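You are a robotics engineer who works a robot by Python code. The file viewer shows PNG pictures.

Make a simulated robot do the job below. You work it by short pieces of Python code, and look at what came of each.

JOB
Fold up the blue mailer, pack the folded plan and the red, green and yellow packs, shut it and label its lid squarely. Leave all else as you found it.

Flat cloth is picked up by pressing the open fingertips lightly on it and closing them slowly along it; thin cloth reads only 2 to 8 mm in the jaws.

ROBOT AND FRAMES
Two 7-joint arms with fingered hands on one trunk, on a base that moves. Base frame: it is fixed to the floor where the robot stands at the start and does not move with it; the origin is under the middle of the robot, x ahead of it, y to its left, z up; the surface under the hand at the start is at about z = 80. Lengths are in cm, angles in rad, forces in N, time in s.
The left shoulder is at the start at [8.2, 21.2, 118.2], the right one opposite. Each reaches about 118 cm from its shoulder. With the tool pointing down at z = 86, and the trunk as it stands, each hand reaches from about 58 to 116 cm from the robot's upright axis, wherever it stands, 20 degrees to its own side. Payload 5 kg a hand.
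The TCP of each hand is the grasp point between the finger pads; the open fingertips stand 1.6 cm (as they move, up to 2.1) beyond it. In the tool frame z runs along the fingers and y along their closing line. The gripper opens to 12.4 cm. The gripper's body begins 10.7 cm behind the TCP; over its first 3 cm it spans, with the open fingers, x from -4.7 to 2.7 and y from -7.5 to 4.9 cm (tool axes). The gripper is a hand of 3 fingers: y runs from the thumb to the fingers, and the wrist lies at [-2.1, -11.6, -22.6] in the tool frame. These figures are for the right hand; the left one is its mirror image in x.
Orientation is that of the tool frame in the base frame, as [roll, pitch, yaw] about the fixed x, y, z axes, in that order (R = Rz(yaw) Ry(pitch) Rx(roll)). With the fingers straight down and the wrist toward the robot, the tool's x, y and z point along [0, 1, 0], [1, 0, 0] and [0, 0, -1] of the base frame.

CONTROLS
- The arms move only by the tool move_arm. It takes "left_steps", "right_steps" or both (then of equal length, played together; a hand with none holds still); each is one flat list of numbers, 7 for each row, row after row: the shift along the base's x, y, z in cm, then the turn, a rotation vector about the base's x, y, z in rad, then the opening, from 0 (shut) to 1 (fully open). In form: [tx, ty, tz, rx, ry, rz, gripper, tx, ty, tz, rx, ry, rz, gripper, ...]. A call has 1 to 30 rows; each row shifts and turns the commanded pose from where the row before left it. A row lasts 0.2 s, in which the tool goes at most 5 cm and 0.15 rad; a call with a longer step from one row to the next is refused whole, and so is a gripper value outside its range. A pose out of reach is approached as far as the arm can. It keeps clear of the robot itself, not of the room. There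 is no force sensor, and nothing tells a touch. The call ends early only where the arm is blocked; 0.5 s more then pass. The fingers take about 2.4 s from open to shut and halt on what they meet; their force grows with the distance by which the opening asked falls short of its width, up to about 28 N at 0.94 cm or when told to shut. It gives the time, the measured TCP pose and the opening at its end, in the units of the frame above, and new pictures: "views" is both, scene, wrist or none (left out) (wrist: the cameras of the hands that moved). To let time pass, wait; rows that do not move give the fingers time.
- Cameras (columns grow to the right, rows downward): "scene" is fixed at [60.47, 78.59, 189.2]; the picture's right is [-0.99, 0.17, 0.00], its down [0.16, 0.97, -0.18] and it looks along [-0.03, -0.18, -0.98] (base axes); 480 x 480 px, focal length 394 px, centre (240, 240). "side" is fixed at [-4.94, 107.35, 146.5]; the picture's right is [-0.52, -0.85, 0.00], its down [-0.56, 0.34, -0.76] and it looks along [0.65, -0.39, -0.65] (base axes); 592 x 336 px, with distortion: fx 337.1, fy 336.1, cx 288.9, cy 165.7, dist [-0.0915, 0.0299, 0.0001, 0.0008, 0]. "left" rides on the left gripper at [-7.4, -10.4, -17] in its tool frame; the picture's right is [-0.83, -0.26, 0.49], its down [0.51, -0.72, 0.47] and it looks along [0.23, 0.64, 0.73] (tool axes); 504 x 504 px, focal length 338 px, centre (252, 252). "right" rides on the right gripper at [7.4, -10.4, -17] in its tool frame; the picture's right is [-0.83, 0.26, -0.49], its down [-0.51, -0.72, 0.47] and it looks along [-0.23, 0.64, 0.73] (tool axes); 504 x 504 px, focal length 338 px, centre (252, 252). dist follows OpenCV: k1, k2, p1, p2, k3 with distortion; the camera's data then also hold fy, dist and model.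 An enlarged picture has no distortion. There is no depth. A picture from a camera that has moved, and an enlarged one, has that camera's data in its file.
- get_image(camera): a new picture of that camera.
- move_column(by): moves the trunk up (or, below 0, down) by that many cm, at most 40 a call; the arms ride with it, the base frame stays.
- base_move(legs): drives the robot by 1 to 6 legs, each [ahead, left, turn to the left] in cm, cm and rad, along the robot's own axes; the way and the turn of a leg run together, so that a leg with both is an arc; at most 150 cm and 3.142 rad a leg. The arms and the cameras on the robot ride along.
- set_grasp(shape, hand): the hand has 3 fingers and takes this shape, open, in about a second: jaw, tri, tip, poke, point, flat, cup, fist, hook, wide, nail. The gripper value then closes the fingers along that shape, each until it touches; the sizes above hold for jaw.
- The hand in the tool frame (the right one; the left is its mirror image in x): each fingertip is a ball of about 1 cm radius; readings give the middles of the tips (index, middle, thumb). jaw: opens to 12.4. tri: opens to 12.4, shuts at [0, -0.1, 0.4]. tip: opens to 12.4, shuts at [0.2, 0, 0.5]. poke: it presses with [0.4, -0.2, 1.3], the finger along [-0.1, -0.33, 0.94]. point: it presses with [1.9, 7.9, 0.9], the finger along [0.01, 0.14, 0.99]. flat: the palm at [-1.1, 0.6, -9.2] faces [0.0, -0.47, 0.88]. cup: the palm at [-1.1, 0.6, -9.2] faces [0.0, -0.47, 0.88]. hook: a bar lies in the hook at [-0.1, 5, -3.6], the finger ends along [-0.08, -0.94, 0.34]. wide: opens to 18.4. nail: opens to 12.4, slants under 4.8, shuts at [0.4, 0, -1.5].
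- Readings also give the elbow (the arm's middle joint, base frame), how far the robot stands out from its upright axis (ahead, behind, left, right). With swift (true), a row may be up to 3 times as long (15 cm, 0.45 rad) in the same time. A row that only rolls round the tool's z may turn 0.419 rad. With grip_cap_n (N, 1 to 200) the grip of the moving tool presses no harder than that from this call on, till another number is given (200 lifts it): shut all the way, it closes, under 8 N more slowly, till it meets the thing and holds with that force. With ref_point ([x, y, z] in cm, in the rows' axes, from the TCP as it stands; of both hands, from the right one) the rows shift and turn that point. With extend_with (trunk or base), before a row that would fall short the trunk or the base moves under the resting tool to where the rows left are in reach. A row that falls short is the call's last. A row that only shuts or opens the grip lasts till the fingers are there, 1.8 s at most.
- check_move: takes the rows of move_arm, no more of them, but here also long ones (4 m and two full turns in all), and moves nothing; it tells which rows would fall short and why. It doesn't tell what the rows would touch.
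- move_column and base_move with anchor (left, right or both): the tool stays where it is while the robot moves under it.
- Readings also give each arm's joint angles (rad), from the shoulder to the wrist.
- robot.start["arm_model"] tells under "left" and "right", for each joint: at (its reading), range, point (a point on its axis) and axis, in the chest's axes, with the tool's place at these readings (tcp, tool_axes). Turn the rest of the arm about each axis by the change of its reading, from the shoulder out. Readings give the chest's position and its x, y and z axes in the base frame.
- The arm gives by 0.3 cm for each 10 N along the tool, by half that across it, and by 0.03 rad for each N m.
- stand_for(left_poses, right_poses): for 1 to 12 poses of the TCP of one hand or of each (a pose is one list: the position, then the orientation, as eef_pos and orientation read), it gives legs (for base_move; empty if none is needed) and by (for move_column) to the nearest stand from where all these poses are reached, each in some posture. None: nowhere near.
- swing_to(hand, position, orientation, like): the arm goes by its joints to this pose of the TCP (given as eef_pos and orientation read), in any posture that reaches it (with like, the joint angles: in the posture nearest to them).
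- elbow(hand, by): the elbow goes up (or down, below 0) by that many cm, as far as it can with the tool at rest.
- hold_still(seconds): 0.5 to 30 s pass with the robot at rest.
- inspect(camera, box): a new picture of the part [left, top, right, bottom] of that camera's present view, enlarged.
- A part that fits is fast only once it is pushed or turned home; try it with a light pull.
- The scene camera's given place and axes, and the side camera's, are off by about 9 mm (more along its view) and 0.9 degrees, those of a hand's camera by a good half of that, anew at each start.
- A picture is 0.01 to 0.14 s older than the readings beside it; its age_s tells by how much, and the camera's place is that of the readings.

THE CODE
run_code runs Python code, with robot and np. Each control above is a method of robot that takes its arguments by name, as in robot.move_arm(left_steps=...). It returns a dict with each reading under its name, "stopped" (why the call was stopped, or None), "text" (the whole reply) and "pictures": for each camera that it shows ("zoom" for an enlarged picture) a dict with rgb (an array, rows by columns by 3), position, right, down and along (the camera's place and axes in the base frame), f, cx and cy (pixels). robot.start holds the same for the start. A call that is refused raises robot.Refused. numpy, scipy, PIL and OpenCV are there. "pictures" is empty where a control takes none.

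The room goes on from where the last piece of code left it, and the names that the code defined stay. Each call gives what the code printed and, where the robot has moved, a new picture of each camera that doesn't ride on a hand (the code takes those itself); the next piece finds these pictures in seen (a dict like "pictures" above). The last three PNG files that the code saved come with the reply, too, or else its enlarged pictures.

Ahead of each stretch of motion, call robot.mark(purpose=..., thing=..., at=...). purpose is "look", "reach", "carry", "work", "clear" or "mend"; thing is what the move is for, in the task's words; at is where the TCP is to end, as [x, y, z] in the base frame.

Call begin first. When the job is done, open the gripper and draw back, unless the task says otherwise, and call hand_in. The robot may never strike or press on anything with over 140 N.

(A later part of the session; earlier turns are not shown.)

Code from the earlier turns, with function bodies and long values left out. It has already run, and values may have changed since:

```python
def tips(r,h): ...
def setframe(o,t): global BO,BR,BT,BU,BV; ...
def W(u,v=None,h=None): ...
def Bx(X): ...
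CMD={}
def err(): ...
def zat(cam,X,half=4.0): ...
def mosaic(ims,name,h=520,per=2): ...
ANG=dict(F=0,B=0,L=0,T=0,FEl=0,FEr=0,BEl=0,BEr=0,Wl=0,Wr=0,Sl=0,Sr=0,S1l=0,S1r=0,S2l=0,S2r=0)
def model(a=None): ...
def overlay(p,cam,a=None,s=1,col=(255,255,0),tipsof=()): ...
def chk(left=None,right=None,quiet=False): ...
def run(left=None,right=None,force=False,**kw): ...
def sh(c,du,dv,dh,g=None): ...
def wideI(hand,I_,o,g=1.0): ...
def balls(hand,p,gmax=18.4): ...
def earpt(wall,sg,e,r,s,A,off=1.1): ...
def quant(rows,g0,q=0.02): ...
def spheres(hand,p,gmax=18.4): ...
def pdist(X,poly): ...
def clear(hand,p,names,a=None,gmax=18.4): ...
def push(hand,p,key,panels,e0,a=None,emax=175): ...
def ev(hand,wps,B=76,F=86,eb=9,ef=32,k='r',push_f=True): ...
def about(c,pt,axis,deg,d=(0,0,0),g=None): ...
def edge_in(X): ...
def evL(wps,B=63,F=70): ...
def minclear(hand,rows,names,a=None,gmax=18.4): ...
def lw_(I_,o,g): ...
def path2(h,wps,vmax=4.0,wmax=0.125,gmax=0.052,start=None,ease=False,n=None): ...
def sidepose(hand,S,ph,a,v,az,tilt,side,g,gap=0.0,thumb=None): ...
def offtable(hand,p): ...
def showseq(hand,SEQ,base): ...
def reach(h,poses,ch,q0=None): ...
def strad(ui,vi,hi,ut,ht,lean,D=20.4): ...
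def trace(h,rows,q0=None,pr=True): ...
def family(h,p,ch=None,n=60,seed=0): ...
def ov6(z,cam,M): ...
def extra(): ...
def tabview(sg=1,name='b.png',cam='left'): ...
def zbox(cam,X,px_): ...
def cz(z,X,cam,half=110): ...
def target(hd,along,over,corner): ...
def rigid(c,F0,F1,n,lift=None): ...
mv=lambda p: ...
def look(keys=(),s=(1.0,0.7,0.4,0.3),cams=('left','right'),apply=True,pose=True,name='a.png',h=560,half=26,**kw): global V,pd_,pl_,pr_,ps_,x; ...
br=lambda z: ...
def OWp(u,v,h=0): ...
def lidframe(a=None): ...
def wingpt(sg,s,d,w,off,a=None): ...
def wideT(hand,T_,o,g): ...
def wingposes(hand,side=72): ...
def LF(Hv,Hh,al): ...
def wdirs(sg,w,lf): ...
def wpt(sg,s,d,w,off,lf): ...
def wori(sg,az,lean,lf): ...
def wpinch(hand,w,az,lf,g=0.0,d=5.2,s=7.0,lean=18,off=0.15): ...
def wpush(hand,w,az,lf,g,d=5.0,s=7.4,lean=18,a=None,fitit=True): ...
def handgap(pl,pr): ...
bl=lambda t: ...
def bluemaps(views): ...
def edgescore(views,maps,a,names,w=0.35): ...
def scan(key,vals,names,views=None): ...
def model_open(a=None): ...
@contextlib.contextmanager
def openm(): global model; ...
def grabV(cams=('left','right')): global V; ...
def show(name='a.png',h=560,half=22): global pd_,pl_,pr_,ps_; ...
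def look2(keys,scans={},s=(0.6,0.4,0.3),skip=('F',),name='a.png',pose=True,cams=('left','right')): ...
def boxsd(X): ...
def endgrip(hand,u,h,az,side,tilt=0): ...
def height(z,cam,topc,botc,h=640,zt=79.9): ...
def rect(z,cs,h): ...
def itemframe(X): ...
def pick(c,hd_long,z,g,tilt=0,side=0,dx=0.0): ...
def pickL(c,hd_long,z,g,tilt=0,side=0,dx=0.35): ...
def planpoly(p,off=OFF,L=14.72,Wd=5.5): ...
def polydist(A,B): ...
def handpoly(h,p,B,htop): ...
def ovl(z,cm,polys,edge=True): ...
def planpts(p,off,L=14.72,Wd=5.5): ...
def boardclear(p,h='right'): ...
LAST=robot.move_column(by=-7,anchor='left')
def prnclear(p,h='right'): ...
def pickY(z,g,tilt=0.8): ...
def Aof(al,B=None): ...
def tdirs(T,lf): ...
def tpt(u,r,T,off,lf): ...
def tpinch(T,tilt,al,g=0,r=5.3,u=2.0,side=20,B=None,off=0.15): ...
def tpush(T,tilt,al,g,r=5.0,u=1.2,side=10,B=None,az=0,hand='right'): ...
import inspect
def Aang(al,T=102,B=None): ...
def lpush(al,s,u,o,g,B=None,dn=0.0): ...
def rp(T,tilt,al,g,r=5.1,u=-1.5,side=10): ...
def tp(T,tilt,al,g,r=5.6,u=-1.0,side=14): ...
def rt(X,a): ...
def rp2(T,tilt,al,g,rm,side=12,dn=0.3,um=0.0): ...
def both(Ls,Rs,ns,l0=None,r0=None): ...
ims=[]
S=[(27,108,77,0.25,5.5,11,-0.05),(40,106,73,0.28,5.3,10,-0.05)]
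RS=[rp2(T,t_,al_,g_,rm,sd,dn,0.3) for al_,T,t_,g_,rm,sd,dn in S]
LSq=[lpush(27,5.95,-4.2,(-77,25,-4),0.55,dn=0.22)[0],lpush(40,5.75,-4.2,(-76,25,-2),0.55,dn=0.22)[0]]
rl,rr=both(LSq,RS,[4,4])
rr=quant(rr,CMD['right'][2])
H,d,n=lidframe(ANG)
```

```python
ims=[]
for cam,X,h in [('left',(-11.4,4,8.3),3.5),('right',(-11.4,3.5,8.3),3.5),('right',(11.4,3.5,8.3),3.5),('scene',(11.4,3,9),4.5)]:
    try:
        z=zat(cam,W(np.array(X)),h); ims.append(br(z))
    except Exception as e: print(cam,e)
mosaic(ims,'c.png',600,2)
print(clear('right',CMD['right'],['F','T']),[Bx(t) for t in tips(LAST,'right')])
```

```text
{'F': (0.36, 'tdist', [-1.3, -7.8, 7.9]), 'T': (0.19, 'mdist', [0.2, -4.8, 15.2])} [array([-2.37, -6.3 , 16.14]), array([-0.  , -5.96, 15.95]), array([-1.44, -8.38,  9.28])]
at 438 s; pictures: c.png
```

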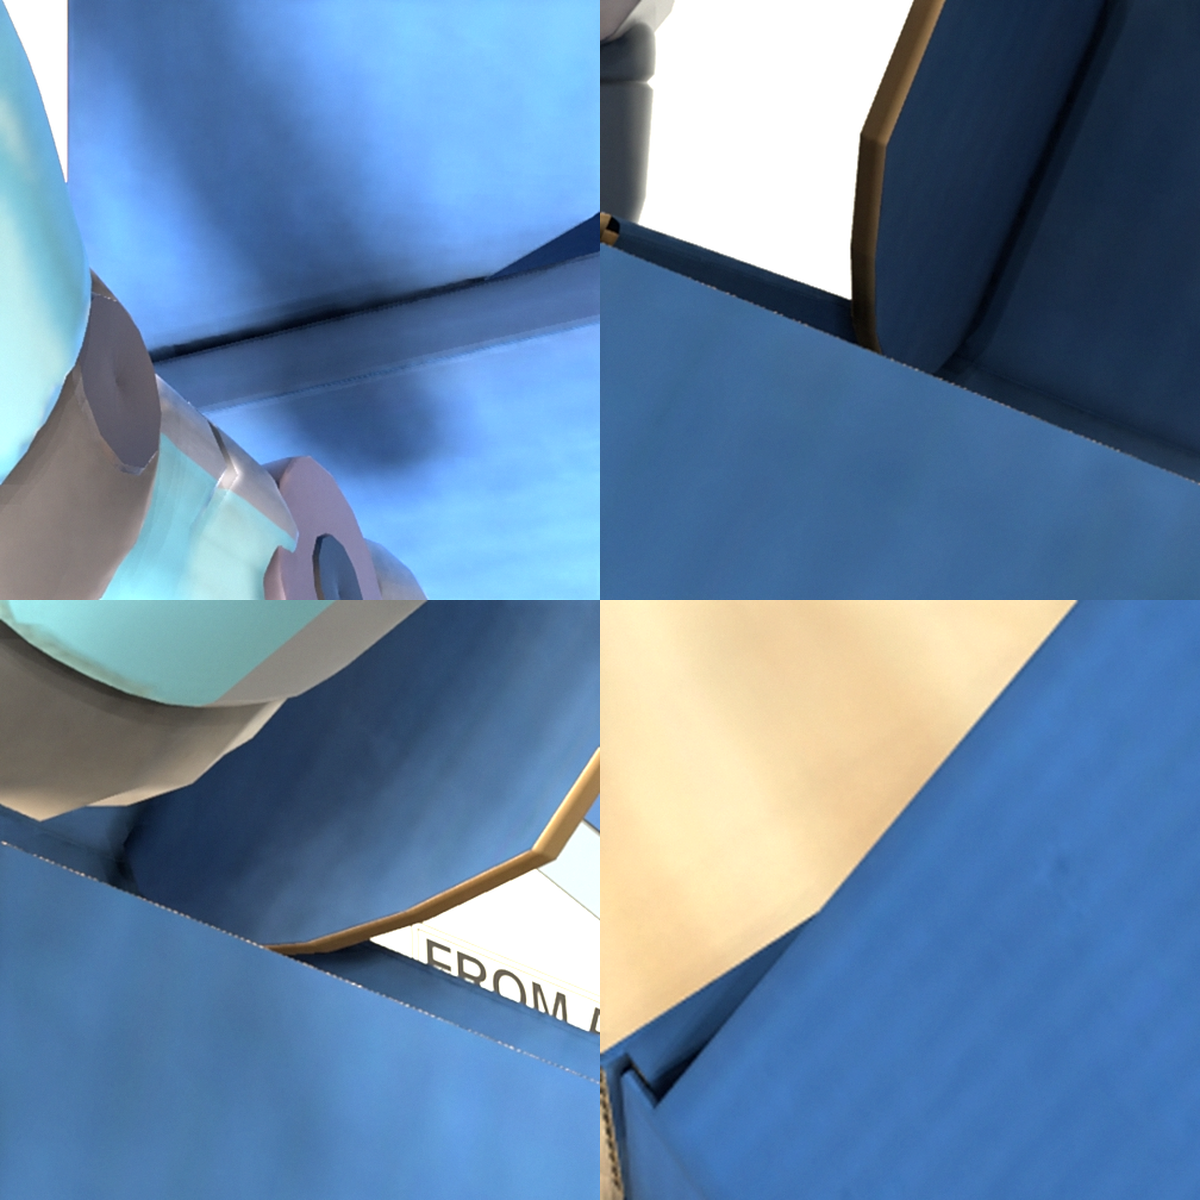

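```python
BB=91.0
S=[(43,111,66,0.3,5.6,10,-0.1),(50,111,63,0.3,5.2,9,-0.1),(58,111,61,0.27,4.9,8,-0.1)]
RS=[rp2(T,t_,al_,g_,rm,sd,dn,0.3) for al_,T,t_,g_,rm,sd,dn in S]
LSq=[lpush(43,5.55,-4.2,(-76,25,-2),0.55,dn=0.45)[0],lpush(50,5.45,-4.2,(-76,25,-1),0.55,dn=0.45)[0],lpush(58,5.35,-4.2,(-75,25,0),0.55,dn=0.45)[0]]
rl,rr=both(LSq,RS,[3,2,3])
print(Bx(CMD['left'][0]),Bx(CMD['right'][0]))
for pl,pr in zip(rl,rr): print(Bx(pl[0]),Bx(pr[0]),round(pr[2],3),handgap(pl,pr)[0],clear('right',pr,['F'])['F'][:2],offtable('right',pr),offtable('left',pl))
for s_,p in zip(S,RS): print(clear('right',p,['T','L'],Aang(s_[0],s_[1])))
print(chk(left=rl,right=rr))
```

```text
[-9.87  4.56 10.68] [-1.27 -7.52 12.84]
[-9.87  4.35 10.53] [-1.25 -7.85 12.43] 0.282 9.3 (0.19, 'tdist') (7.8, 'tdist') (6.58, 'tdist')
[-9.86  4.14 10.37] [-1.23 -8.18 12.01] 0.291 9.3 (0.37, 'tdist') (7.33, 'tdist') (6.42, 'tdist')
[-9.85  3.94 10.21] [-1.21 -8.51 11.6 ] 0.3 9.3 (0.79, 'tdist') (6.92, 'tdist') (6.26, 'tdist')
[-9.85  3.71  9.97] [-1.21 -8.88 10.96] 0.3 9.3 (1.24, 'tdist') (6.31, 'tdist') (6.02, 'tdist')
[-9.85  3.48  9.73] [-1.22 -9.24 10.31] 0.3 9.4 (1.69, 'tdist') (5.69, 'tdist') (5.78, 'tdist')
[-9.85  3.3   9.53] [-1.22 -9.41  9.81] 0.29 9.4 (1.85, 'tdist') (5.3, 'tdist') (5.58, 'tdist')
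[-9.85  3.12  9.33] [-1.23 -9.58  9.31] 0.28 9.4 (2.03, 'tdist') (4.86, 'tdist') (5.38, 'tdist')
[-9.85  2.93  9.13] [-1.23 -9.75  8.82] 0.27 9.5 (2.18, 'tdist') (4.47, 'tdist') (5.18, 'tdist')
{'T': (0.1, 'mdist', [0.3, -5.3, 14.2]), 'L': (3.62, 'mmid', [0.6, -2.8, 19.3])}
{'T': (0.1, 'mdist', [0.3, -5.8, 12.9]), 'L': (2.98, 'mmid', [0.5, -4.1, 17.9])}
{'T': (0.1, 'mdist', [0.3, -6.3, 11.3]), 'L': (2.38, 'mmid', [0.6, -5.4, 16.1])}
CHECK: every row is in reach
True
at 438 s; pictures: scene, side
```

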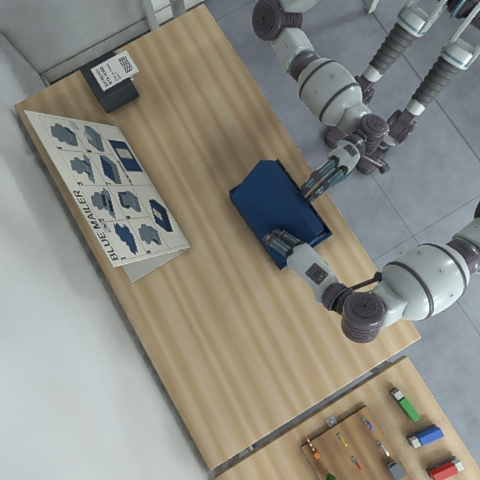

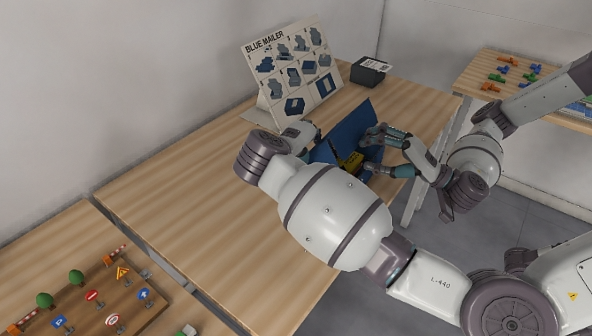

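```python
S=[(38.5,111,66,0.27,5.8,10,-0.1),(44,111,63,0.29,5.45,10,-0.1),(51,111,62,0.29,5.15,9,-0.1),(58,111,61,0.27,4.9,8,-0.1)]
RS=[rp2(T,t_,al_,g_,rm,sd,dn,0.3) for al_,T,t_,g_,rm,sd,dn in S]
LSq=[lpush(a_,s_,-4.2,o_,0.55,dn=0.45)[0] for a_,s_,o_ in [(38.5,5.62,(-76,25,-2)),(44,5.55,(-76,25,-2)),(51,5.45,(-76,25,-1)),(58,5.35,(-75,25,0))]]
rl,rr=both(LSq,RS,[2,2,2,2])
cl=[clear('right',pr,['F'])['F'][0] for pr in rr]; print(cl)
if min(cl)>0.4:
    rr=quant(rr,CMD['right'][2])
    robot.mark(purpose='work',thing="shut the mailer's lid with its tuck held in",at=[float(x) for x in RS[-1][0]])
    run(left=rl,right=rr)
    print(err(),LAST['stopped'])
    ANG['L']=56;ANG['T']=110
    for k in range(2): look2(['L','B'],scans={'L':(40,70,['Wl','Wr']),'T':(85,125,['T'])})
    print({k:round(ANG[k],1) for k in ['B','L','T','Wl','Wr']},BO,np.degrees(BT))
    H,d,n=lidframe(ANG)
    print(H,[rt(Bx(t),ANG)[:2] for t in tips(LAST,'right')],[((Bx(t)-H)@d,-(Bx(t)-H)@n) for t in tips(LAST,'left')], np.array(model()['T'])[3])
```

```text
[0.53, 0.79, 0.81, 1.12, 1.45, 1.79, 2.0, 2.18]
l meas-cmd B [-0.28  0.23  0.51] rot [-0.18 -0.42  0.77]
r meas-cmd B [-0.31 -0.1  -0.05] rot [ 0.25 -0.23 -0.12]
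None None
L 59.0 [57. 62.] 62 50
T 104.0 [103. 105.] 186 69
fit n 538 med 0.07 d [-0.09 -0.02  0.25] {'L': (61.7, 0.3), 'B': (90.7, 0.1)} sd [0.01 0.01 0.05]
L 61.5 [60. 63.] 60 45
T 105.0 [105. 105.] 194 76
fit n 529 med 0.066 d [ 0.01 -0.    0.  ] {'L': (59.3, 0.3), 'B': (90.9, 0.1)} sd [0.01 0.01 0.05]
{'B': 90.9, 'L': 59.3, 'T': 105.0, 'Wl': 88.0, 'Wr': 90.0} [48.23 58.24 79.9 ] 24.076813098447584
[0.   7.76 7.94] [(4.362462186502726, 1.0684139200092824), (4.531335434719406, 0.8823689671498234), (11.310325679349022, 2.838520895839996)] [(5.301161922815515, 1.387535356817652), (3.172187880243729, 2.592098058578475), (4.529293129277837, -4.124872405678945)] [-8.6  -7.51  8.68]
at 440 s; pictures: scene, side, a.png
```

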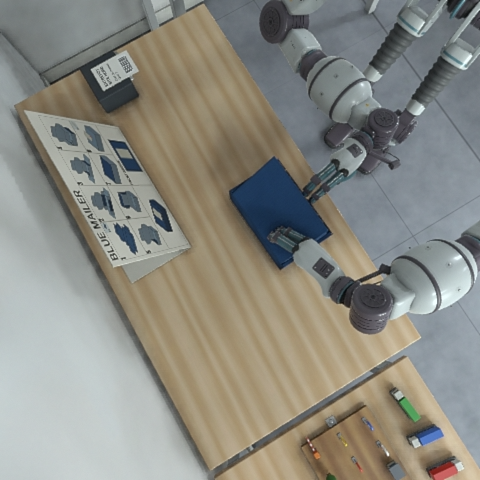

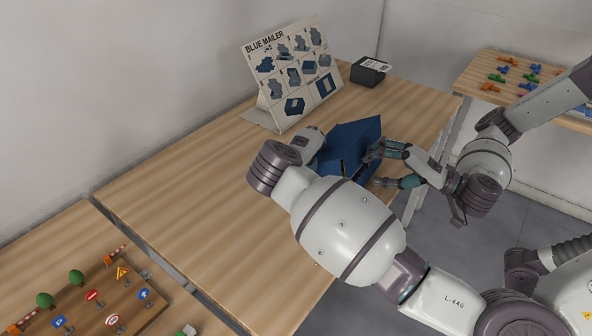

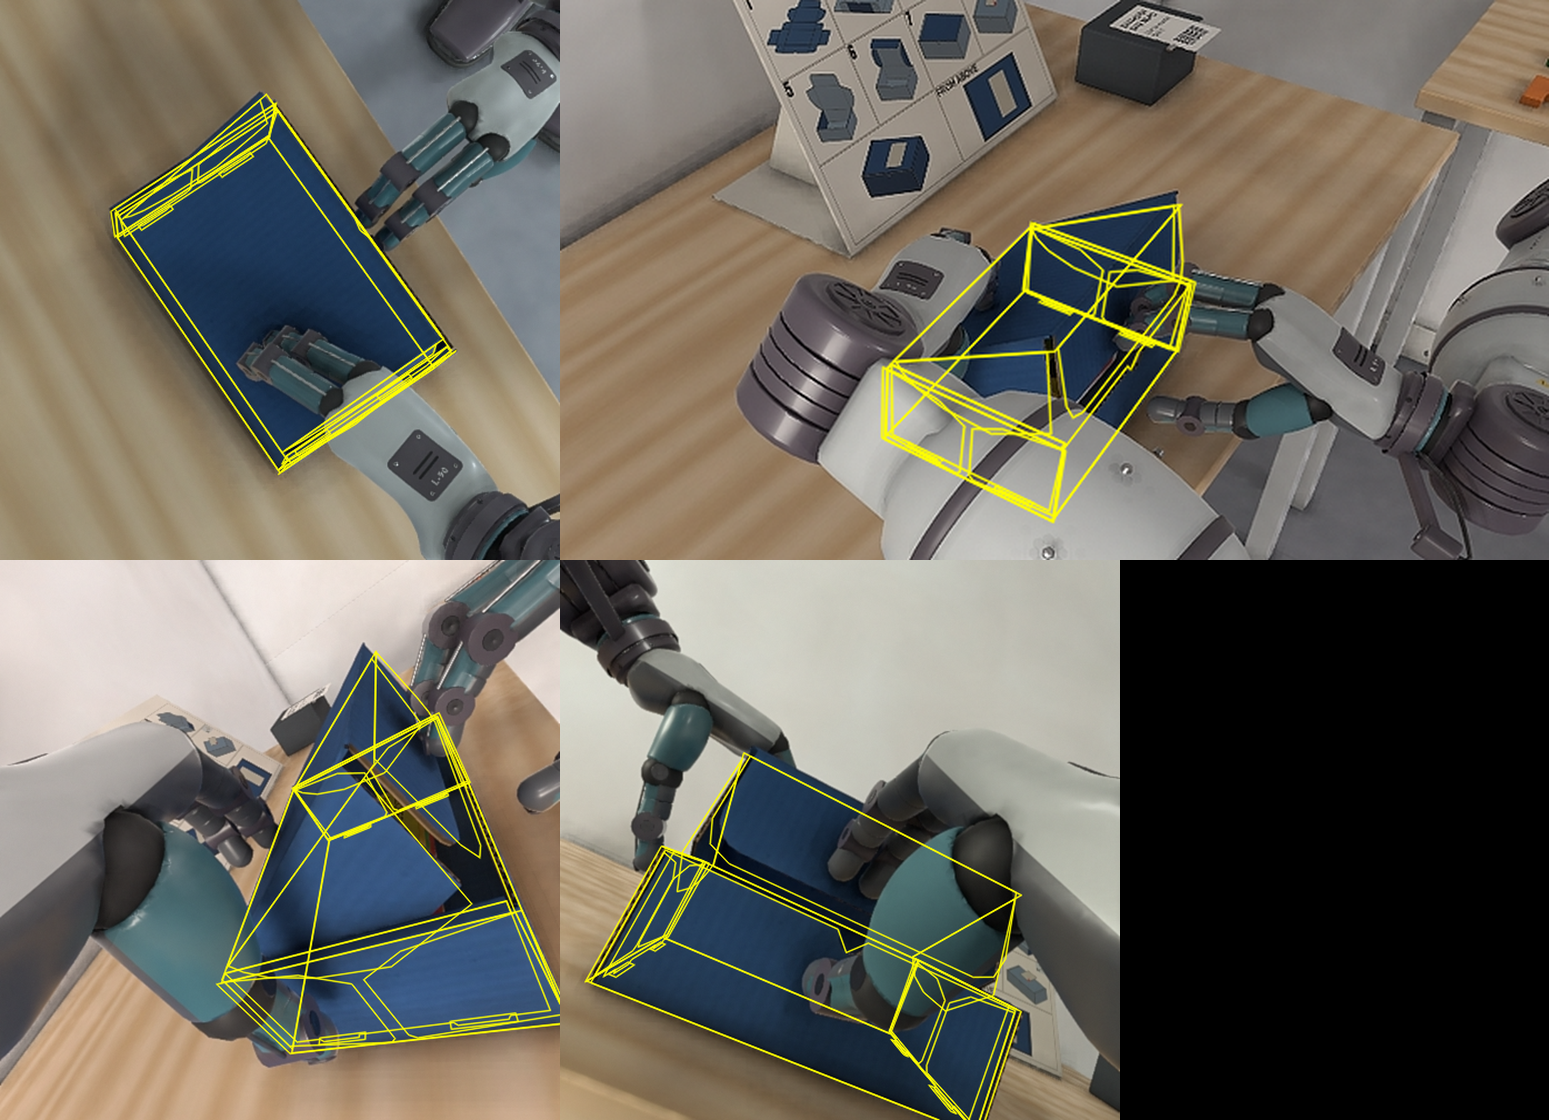

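```python
ANG['L']=54;ANG['T']=111;ANG['B']=91
for k in range(2): look2(['L','B'],scans={'T':(95,125,['T'])})
print({k:round(ANG[k],1) for k in ['B','L','T','Wl','Wr']},BO,np.degrees(BT))
H,d,n=lidframe(ANG)
print(H,[rt(Bx(t),ANG)[:2] for t in tips(LAST,'right')],[((Bx(t)-H)@d,-(Bx(t)-H)@n) for t in tips(LAST,'left')], np.array(model()['T'])[3])
```

```text
T 109.0 [109. 109.] 162 82
fit n 501 med 0.077 d [ 0.02 -0.   -0.09] {'L': (52.4, 0.4), 'B': (92.8, 0.1)} sd [0.01 0.01 0.06]
T 110.0 [109. 111.] 168 78
fit n 496 med 0.075 d [ 0.01 -0.   -0.03] {'L': (50.3, 0.4), 'B': (93.3, 0.1)} sd [0.01 0.01 0.06]
{'B': 93.3, 'L': 50.3, 'T': 110.0, 'Wl': 88.0, 'Wr': 90.0} [48.24 58.22 79.9 ] 23.960576925051324
[0.   7.42 7.93] [(5.976626369744296, 1.1366201623104237), (6.139051201313954, 0.9414913868181988), (12.969358108802659, 2.715966949703198)] [(5.161914327700997, 0.982752630489439), (3.1853083794073282, 2.4216616756638385), (3.7838621451589867, -4.418699823670411)] [-8.6  -7.07 10.2 ]
at 440 s; pictures: a.png
```

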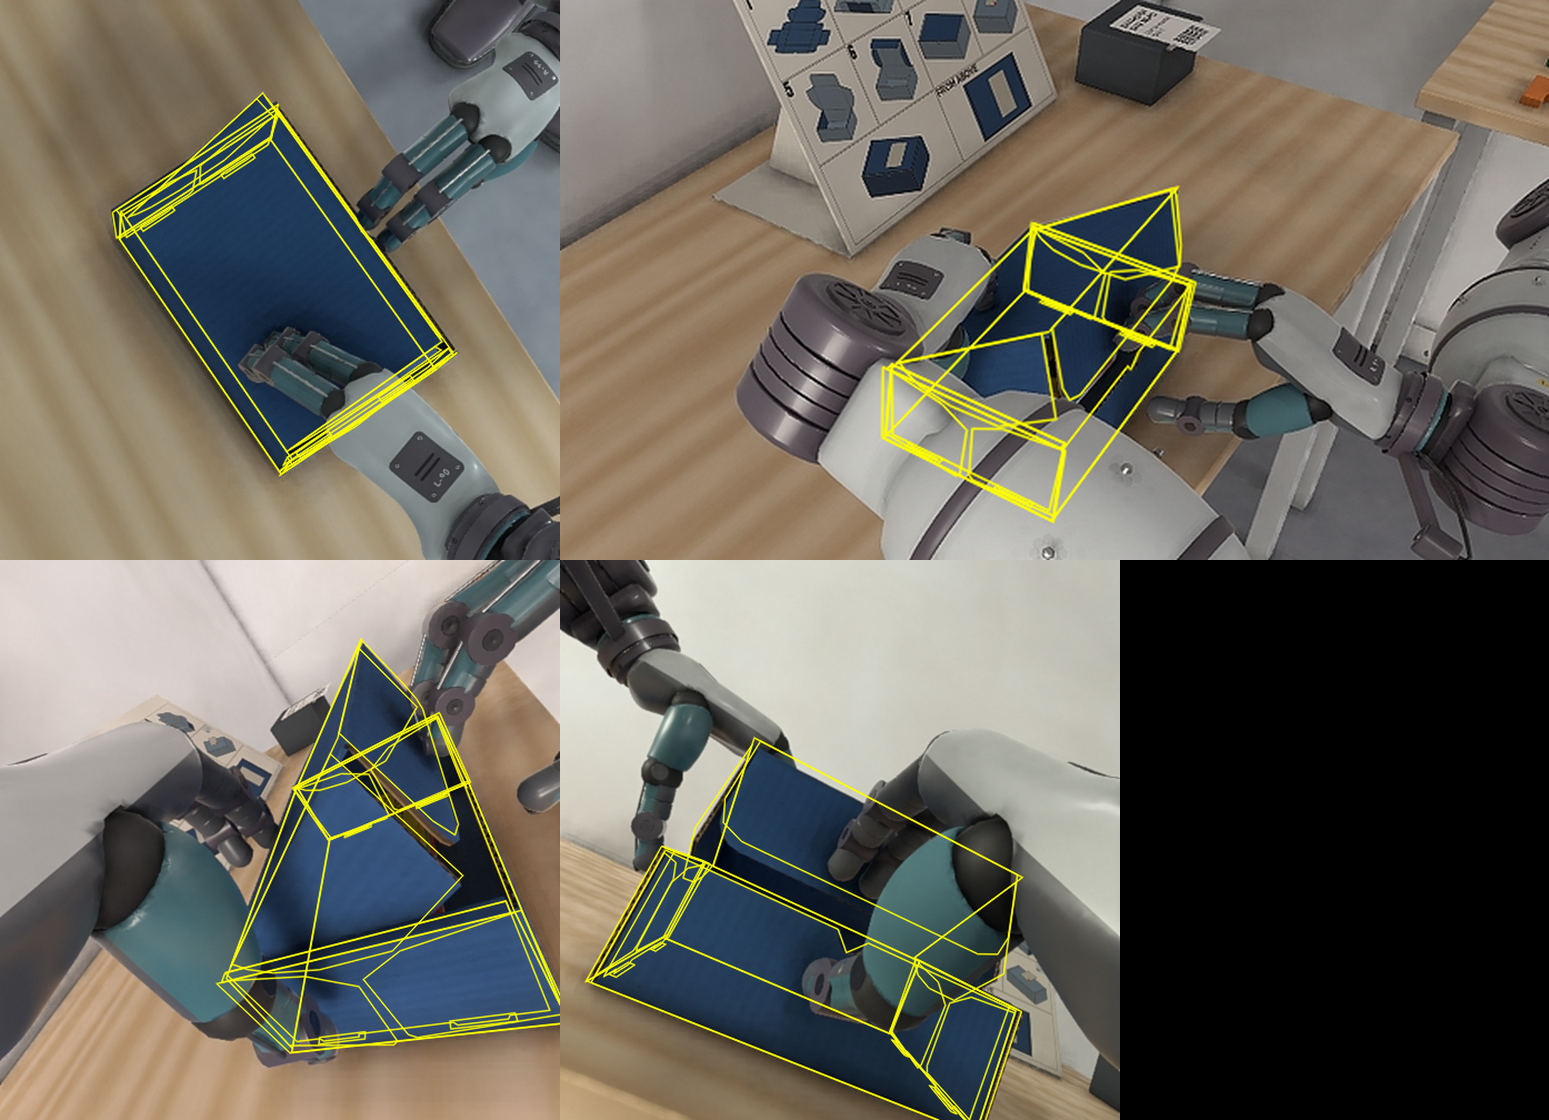

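```python
ANG['L']=55.5;ANG['T']=113;ANG['B']=90
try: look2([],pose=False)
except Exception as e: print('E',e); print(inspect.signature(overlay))
print({k:round(ANG[k],1) for k in ['B','L','T','Wl','Wr']},BO,np.degrees(BT))
H,d,n=lidframe(ANG)
print(H,[rt(Bx(t),ANG)[:2] for t in tips(LAST,'right')],[((Bx(t)-H)@d,-(Bx(t)-H)@n) for t in tips(LAST,'left')], np.array(model()['T'])[3])
```

```text
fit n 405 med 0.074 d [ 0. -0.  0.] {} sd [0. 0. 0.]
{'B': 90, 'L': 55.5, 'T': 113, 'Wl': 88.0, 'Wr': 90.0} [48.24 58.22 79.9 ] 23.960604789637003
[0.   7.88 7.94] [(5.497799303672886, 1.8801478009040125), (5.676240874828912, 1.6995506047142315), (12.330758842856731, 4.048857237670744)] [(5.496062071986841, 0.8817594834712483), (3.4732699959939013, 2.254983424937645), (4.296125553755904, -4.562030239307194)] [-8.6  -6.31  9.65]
at 440 s; pictures: a.png
```

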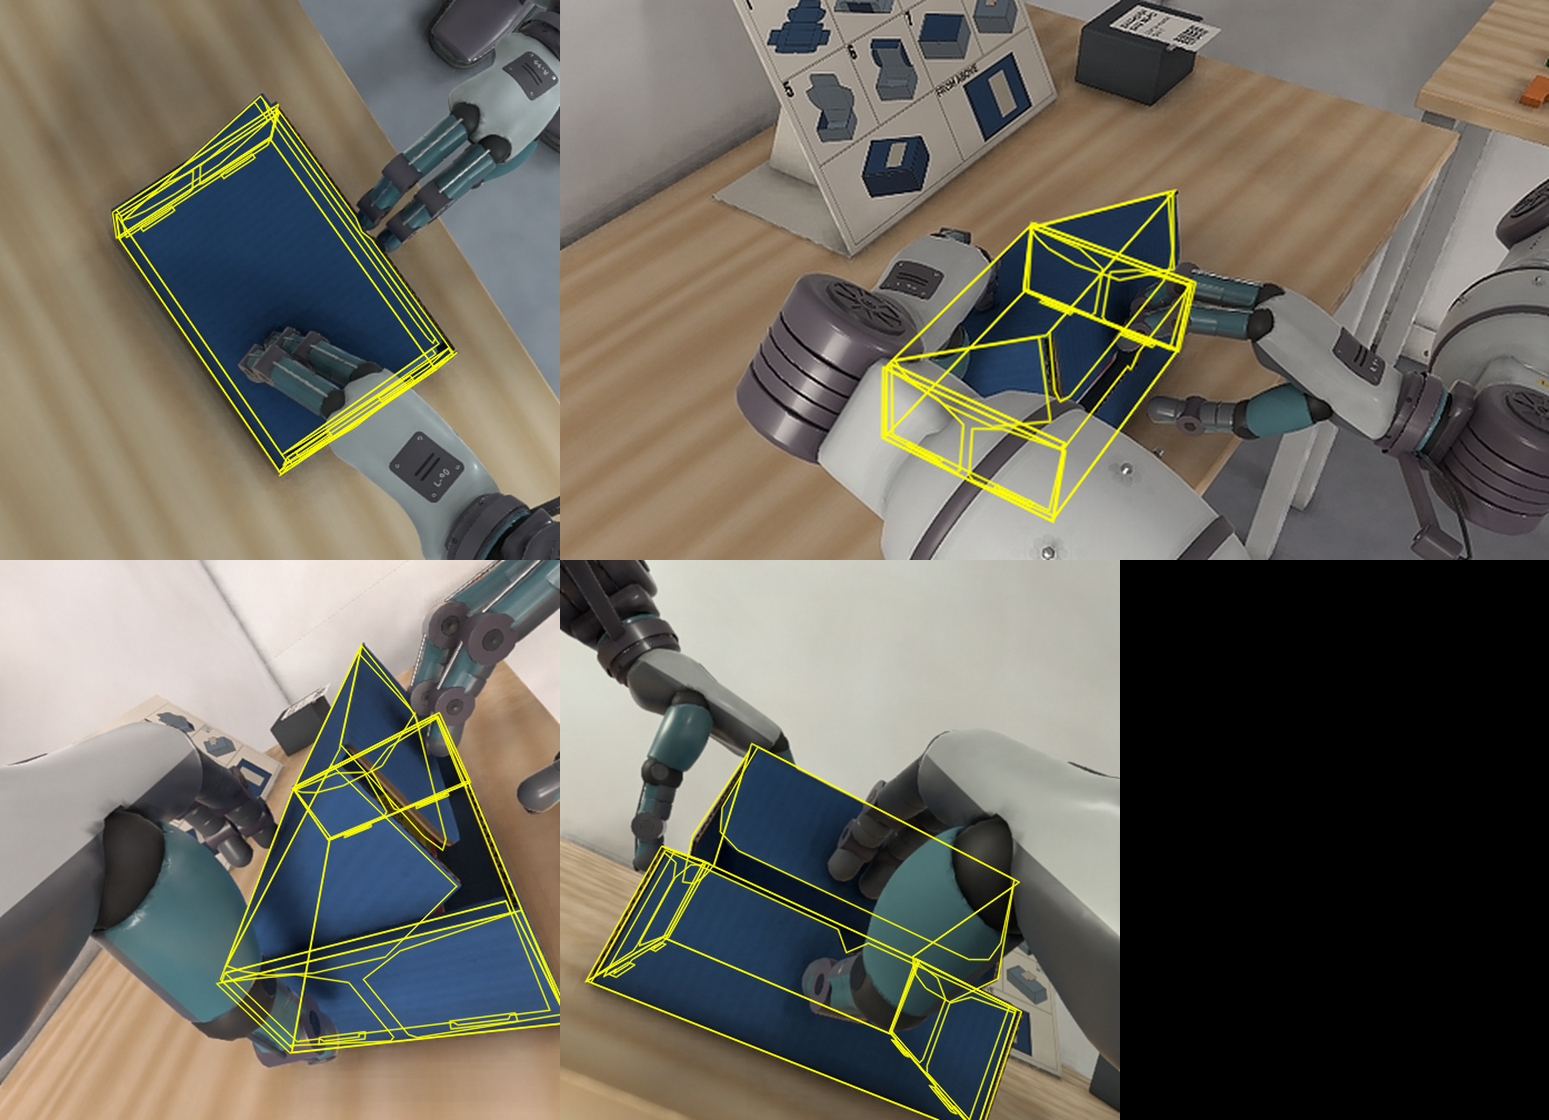

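```python
ANG['B']=91.3;ANG['L']=54.4;ANG['T']=110.5
BB=91.0
S=[(62,111,60.5,0.27,4.8,8,-0.1),(69,109,60.5,0.27,3.6,8,-0.1)]
RS=[rp2(T,t_,al_,g_,rm,sd,dn,0.3) for al_,T,t_,g_,rm,sd,dn in S]
LSq=[lpush(62,5.3,-4.2,(-75,25,0),0.55,dn=0.7)[0],lpush(69,5.2,-4.2,(-75,25,0),0.55,dn=0.78)[0]]
rl,rr=both(LSq,RS,[2,3])
print(Bx(CMD['left'][0]),Bx(CMD['right'][0]))
for pl,pr in zip(rl,rr): print(Bx(pl[0]),Bx(pr[0]),balls('right',pr)[1],clear('right',pr,['F'])['F'][:2],offtable('right',pr),offtable('left',pl))
for s_,p in zip(S,RS): print(clear('right',p,['T','L'],Aang(s_[0],s_[1])),np.array(model(Aang(s_[0],s_[1]))['T'])[3])
cl=[clear('right',pr,['F'])['F'][0] for pr in rr]
if min(cl)>0.35:
    robot.mark(purpose='work',thing="shut the mailer's lid, the tuck behind the front wall",at=[float(x) for x in RS[-1][0]])
    run(left=rl,right=rr)
    print(err(),LAST['stopped'])
    ANG['L']=68;ANG['T']=109
    look2([],pose=False)
    H,d,n=lidframe(ANG)
    print(H,[rt(Bx(t),ANG)[:2] for t in tips(LAST,'right')],[((Bx(t)-H)@d,-(Bx(t)-H)@n) for t in tips(LAST,'left')], np.array(model()['T'])[3])
```

```text
[-9.78  2.98  9.13] [-1.2  -9.72  8.82]
[-9.81  2.81  8.86] [-1.21 -9.85  8.34] [ 0.32 -7.61 11.09] (2.16, 'mdist') (3.99, 'tdist') (4.91, 'tdist')
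[-9.85  2.63  8.59] [-1.23 -9.98  7.86] [ 0.3  -7.73 10.59] (1.68, 'mdist') (3.52, 'tdist') (4.64, 'tdist')
[-9.85  2.55  8.36] [ -1.23 -10.09   7.64] [ 0.3  -7.84 10.37] (1.47, 'mdist') (3.3, 'tdist') (4.41, 'tdist')
[-9.85  2.46  8.14] [ -1.23 -10.2    7.42] [ 0.3  -7.95 10.15] (1.27, 'mdist') (3.08, 'tdist') (4.18, 'tdist')
[-9.85  2.38  7.91] [ -1.23 -10.31   7.2 ] [ 0.3  -8.06  9.93] (1.07, 'mdist') (2.86, 'tdist') (3.96, 'tdist')
{'T': (0.1, 'mdist', [0.3, -6.5, 10.4]), 'L': (2.15, 'mmid', [0.7, -5.9, 15.2])} [-8.6  -6.8   8.06]
{'T': (0.1, 'mdist', [0.3, -6.8, 9.9]), 'L': (1.1, 'mmid', [0.5, -6.7, 13.5])} [-8.6  -6.96  6.29]
l meas-cmd B [-0.21  0.1   0.47] rot [ 0.08 -0.71  0.92]
r meas-cmd B [-0.31 -0.17  0.09] rot [-0.02 -0.09  0.02]
None None
fit n 467 med 0.119 d [ 0. -0.  0.] {} sd [0. 0. 0.]
[0.   7.7  7.94] [(3.2668831535351637, 1.5607672644710322), (3.4834233523162226, 1.1632689750060485), (9.588552951843786, 4.940905492534623)] [(5.063065308874657, 0.8309286204195541), (2.9089345580963393, 1.6875562855096633), (5.33516280411182, -4.813264003184378)] [-8.6  -6.99  6.21]
at 442 s; pictures: scene, side, a.png
```

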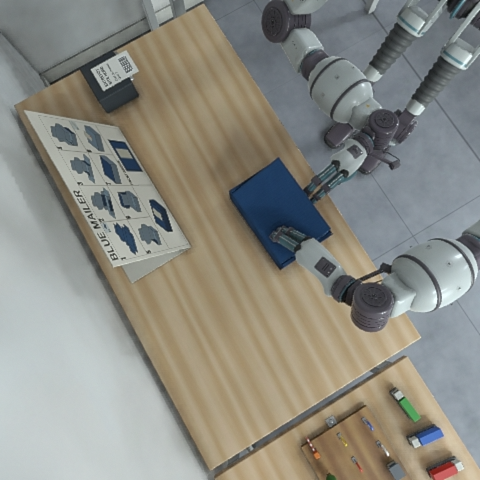

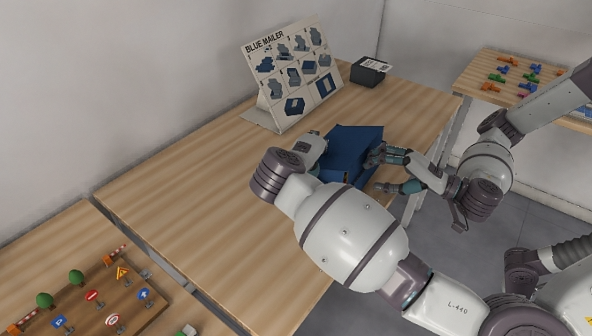

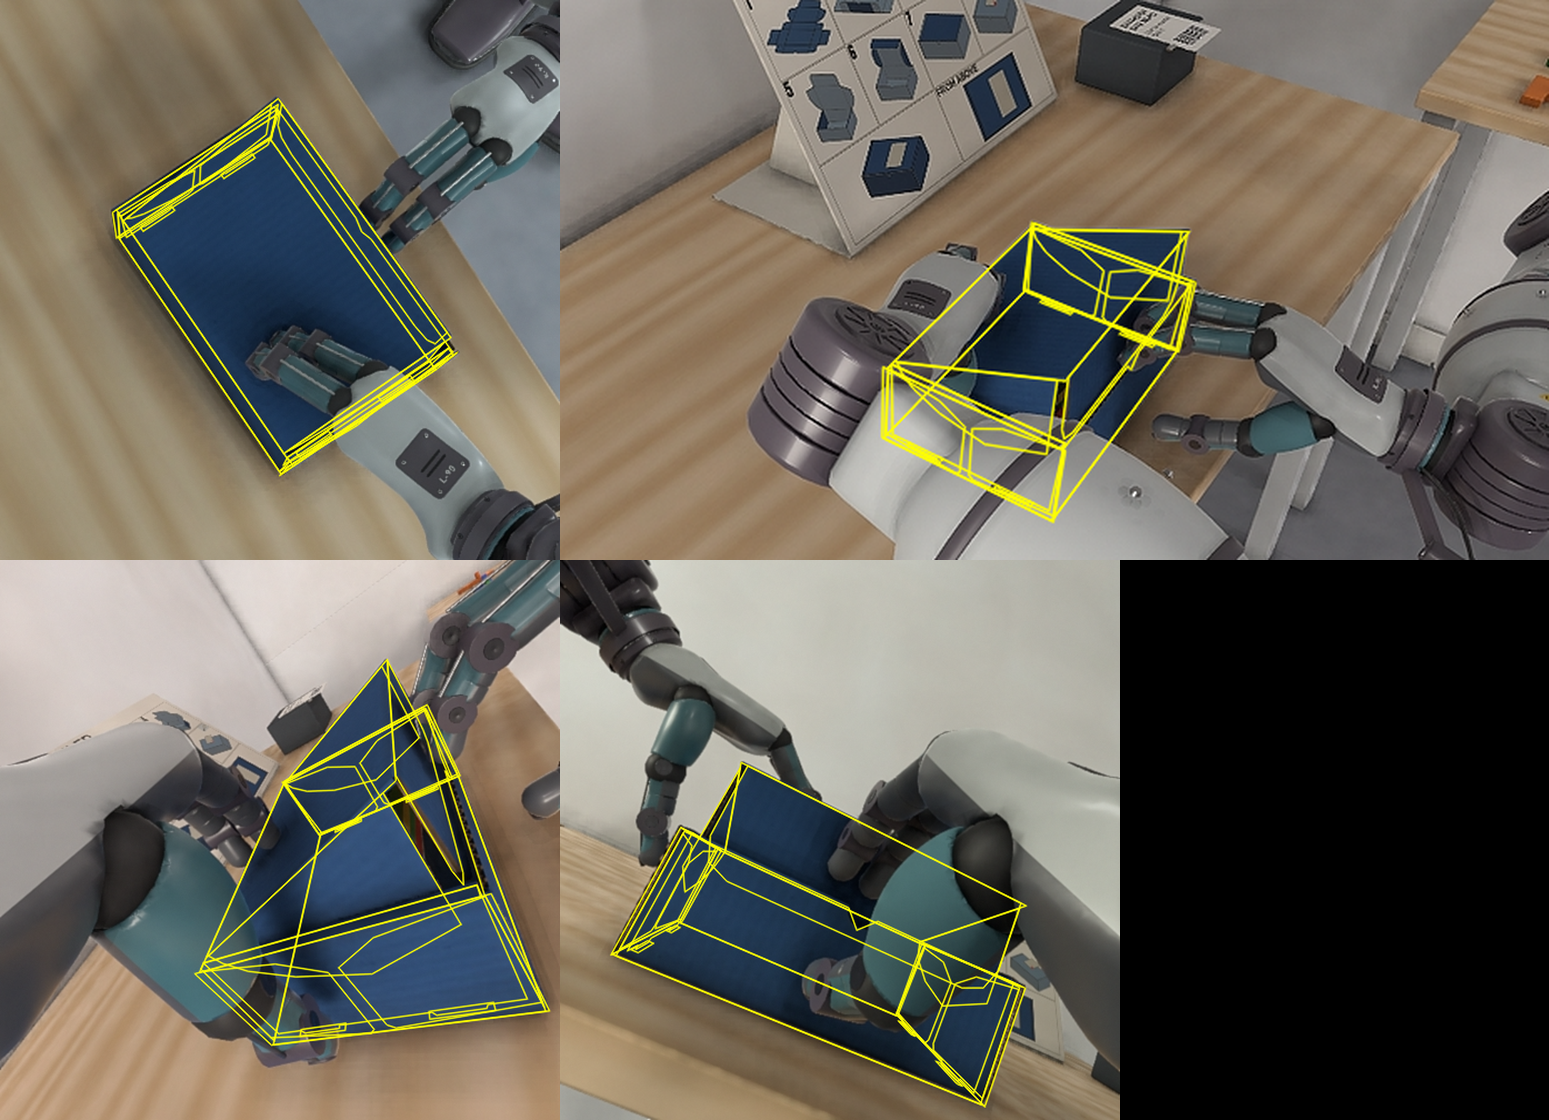

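```python
def wideM(M_,o,g):
    p=wideI('right',np.array(M_,float),o,g); b=balls('right',p)[1]
    return sh(p,*(np.array(M_)-b))
RW=[wideM((0.4,-9.8,10.6),(0,58,8),0.27),wideM((1.0,-9.3,13.2),(0,50,6),0.29),wideM((2.0,-6.8,13.0),(0,43,4),0.32),wideM((2.4,-5.7,11.6),(0,40,2),0.34)]
rr=path2('right',RW,vmax=1.6)
n=len(rr)
La=lpush(82,4.9,-4.2,(-75,25,0),0.55,B=90,dn=0.8)[0]
rl=[CMD['left']]+path2('left',[La],n=n-1)
for k,(pl,pr) in enumerate(zip(rl,rr)):
    al_=69+13*max(0,k)/(n-1)
    print(round(al_),Bx(pl[0]),balls('right',pr)[1],{k_:v[:2] for k_,v in clear('right',pr,['F','L','T'],Aang(al_,98)).items()},offtable('right',pr),offtable('left',pl),handgap(pl,pr)[0])
ok=chk(left=rl,right=rr)
```

```text
69 [-9.85  2.38  7.91] [ 0.31 -9.61 10.35] {'F': (2.03, 'mdist'), 'L': (2.1, 'mmid'), 'T': (0.99, 'mdist')} (3.4, 'tdist') (3.96, 'tdist') 10.9
72 [-9.85  2.39  7.67] [ 0.62 -9.72 11.47] {'F': (2.96, 'mdist'), 'L': (1.67, 'mmid'), 'T': (1.36, 'mdist')} (4.65, 'tdist') (3.72, 'tdist') 10.9
74 [-9.85  2.41  7.44] [ 0.93 -9.43 13.08] {'F': (4.32, 'mdist'), 'L': (1.33, 'mdist'), 'T': (1.33, 'mdist')} (6.41, 'tdist') (3.49, 'tdist') 10.6
77 [-9.85  2.42  7.2 ] [ 1.39 -8.34 13.14] {'F': (4.15, 'mdist'), 'L': (0.8, 'mdist'), 'T': (0.8, 'mdist')} (6.6, 'tdist') (3.25, 'tdist') 9.6
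79 [-9.85  2.43  6.97] [ 2.06 -6.63 12.95] {'F': (3.66, 'tdist'), 'L': (1.12, 'mdist'), 'T': (1.15, 'mdist')} (6.58, 'tdist') (3.01, 'tdist') 8.2
82 [-9.85  2.44  6.73] [ 2.4 -5.7 11.6] {'F': (3.14, 'mdist'), 'L': (0.62, 'mdist'), 'T': (1.29, 'idist')} (5.24, 'tdist') (2.78, 'tdist') 7.3
CHECK: every row is in reach
at 442 s; pictures: scene, side
```

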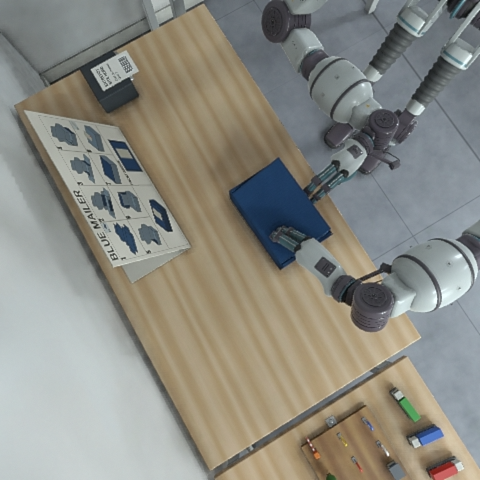

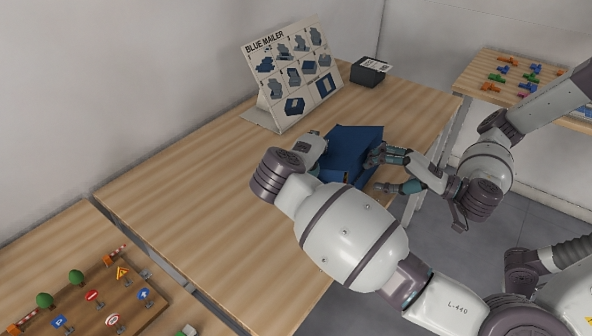

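```python
RW=[wideM((0.4,-9.9,10.6),(0,58,8),0.27),wideM((1.0,-9.6,13.8),(0,50,6),0.29),wideM((2.0,-7.0,14.2),(0,43,4),0.32),wideM((2.4,-5.7,12.2),(0,40,2),0.34)]
rr=path2('right',RW,vmax=1.8)
n=len(rr)
rl=[CMD['left']]+path2('left',[La],n=n-1)
Rb=wideM((2.4,-5.7,9.5),(0,40,2),0.34)
Lb=lpush(88,4.8,-4.2,(-75,25,0),0.55,B=89,dn=0.45)[0]
rl2,rr2=both([Lb],[Rb],[4],l0=rl[-1],r0=rr[-1])
print(Bx(Lb[0]),offtable('left',Lb),clear('right',Rb,['F']),offtable('right',Rb))
robot.mark(purpose='work',thing="press the mailer's lid shut",at=[float(x) for x in Rb[0]])
run(left=rl+rl2,right=quant(rr+rr2,CMD['right'][2]))
print(err(),LAST['stopped'])
ANG['L']=89;ANG['B']=89;ANG['T']=91
look2([],pose=False)
H,d,n=lidframe(ANG)
print(H,[((Bx(t)-H)@d,-(Bx(t)-H)@n) for t in tips(LAST,'right')],[((Bx(t)-H)@d,-(Bx(t)-H)@n) for t in tips(LAST,'left')])
```

```text
[-9.85  2.61  6.57] (2.62, 'tdist') {'F': (1.52, 'mdist', [2.4, -7.8, 7.9])} (3.14, 'tdist')
l meas-cmd B [-0.21 -0.06  0.36] rot [ 0.22 -0.61  0.4 ]
r meas-cmd B [-0.43  0.06  0.06] rot [-0.05  0.01  0.15]
None None
fit n 521 med 0.092 d [ 0. -0.  0.] {} sd [0. 0. 0.]
[0.   8.02 7.94] [(13.769937910323687, 1.0640481019464987), (13.655662085451125, 1.0481843114025007), (19.98012261739016, -4.320755981286908)] [(4.864522213825252, 0.8719433066582865), (2.581461547279819, 1.0431075605239681), (6.743038067688901, -4.300051899799462)]
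at 444 s; pictures: scene, side, a.png
```

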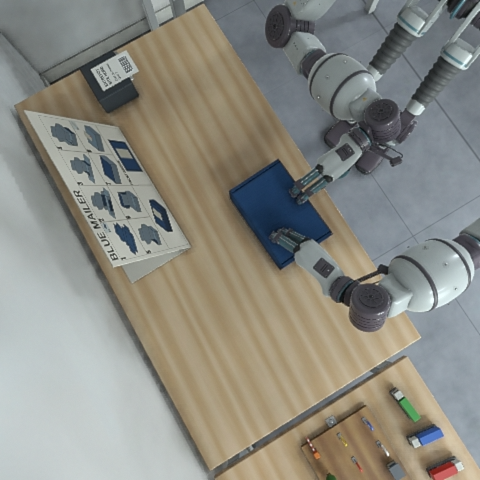

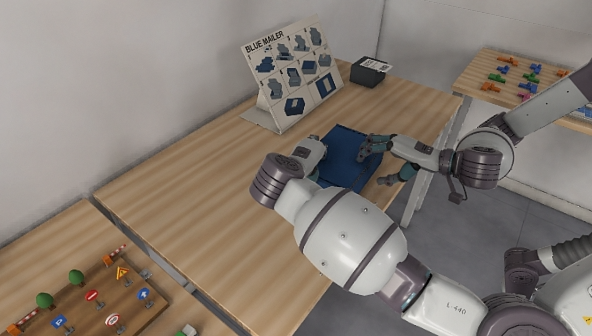

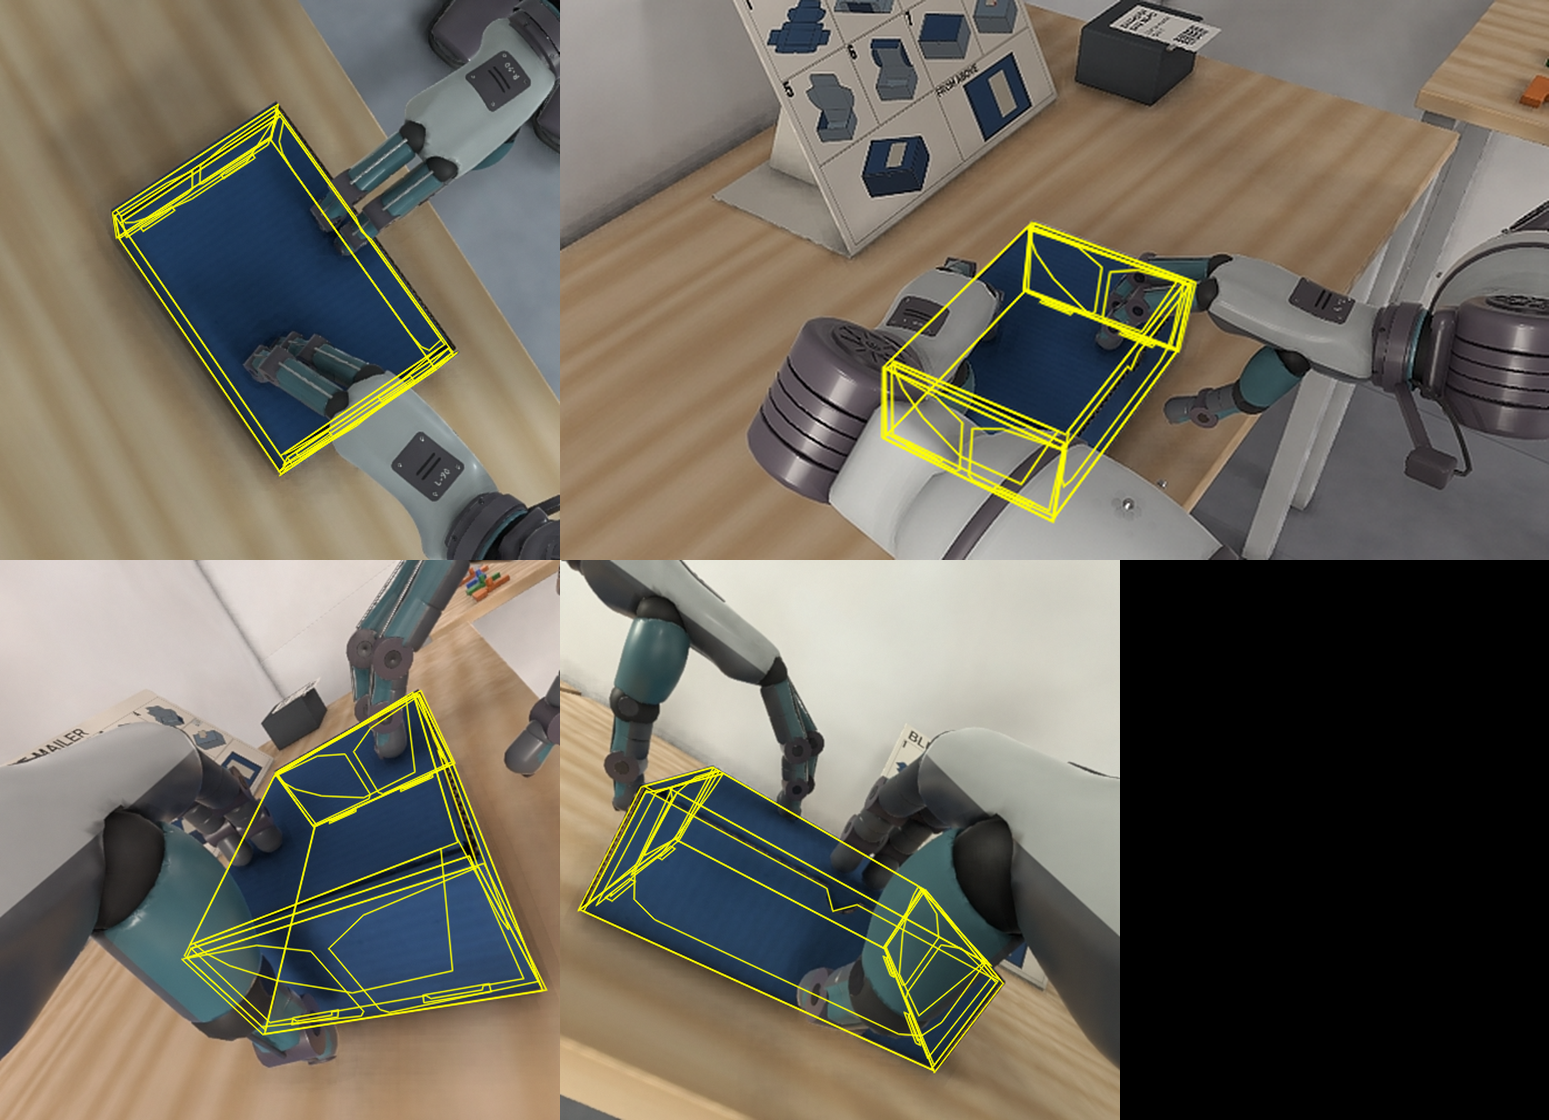

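```python
ims=[]
for cam,X,h in [('left',(-11.4,-7.5,8),3.5),('right',(-10,-7.8,8),4),('scene',(10,-7.5,8),4),('scene',(-10,-7.5,8),4),('scene',(10,7.5,8),4),('side',(10,-7.5,7),5)]:
    try:
        z=zat(cam,W(np.array(X)),h); im=br(z); ims.append(im[:, :im.shape[0]] if im.shape[1]>im.shape[0]*1.2 and False else im)
    except Exception as e: print(cam,e)
mosaic(ims,'c.png',480,3)
A0=dict(ANG)
look2(['F','B','L'],scans={'F':(78,95,['F'])},skip=())
print({k:round(ANG[k],1) for k in ['F','B','L','T','Wl','Wr']},BO,np.degrees(BT))
```

```text
F 92.0 [92. 92.] 209 142
fit n 695 med 0.095 d [0.08 0.   0.13] {'F': (89.8, 0.2), 'B': (90.2, 0.3), 'L': (85.6, 0.2)} sd [0.01 0.01 0.05]
{'F': 89.8, 'B': 90.2, 'L': 85.6, 'T': 91, 'Wl': 88.0, 'Wr': 90.0} [48.27 58.15 79.9 ] 24.0877856434398
at 444 s; pictures: c.png, a.png
```

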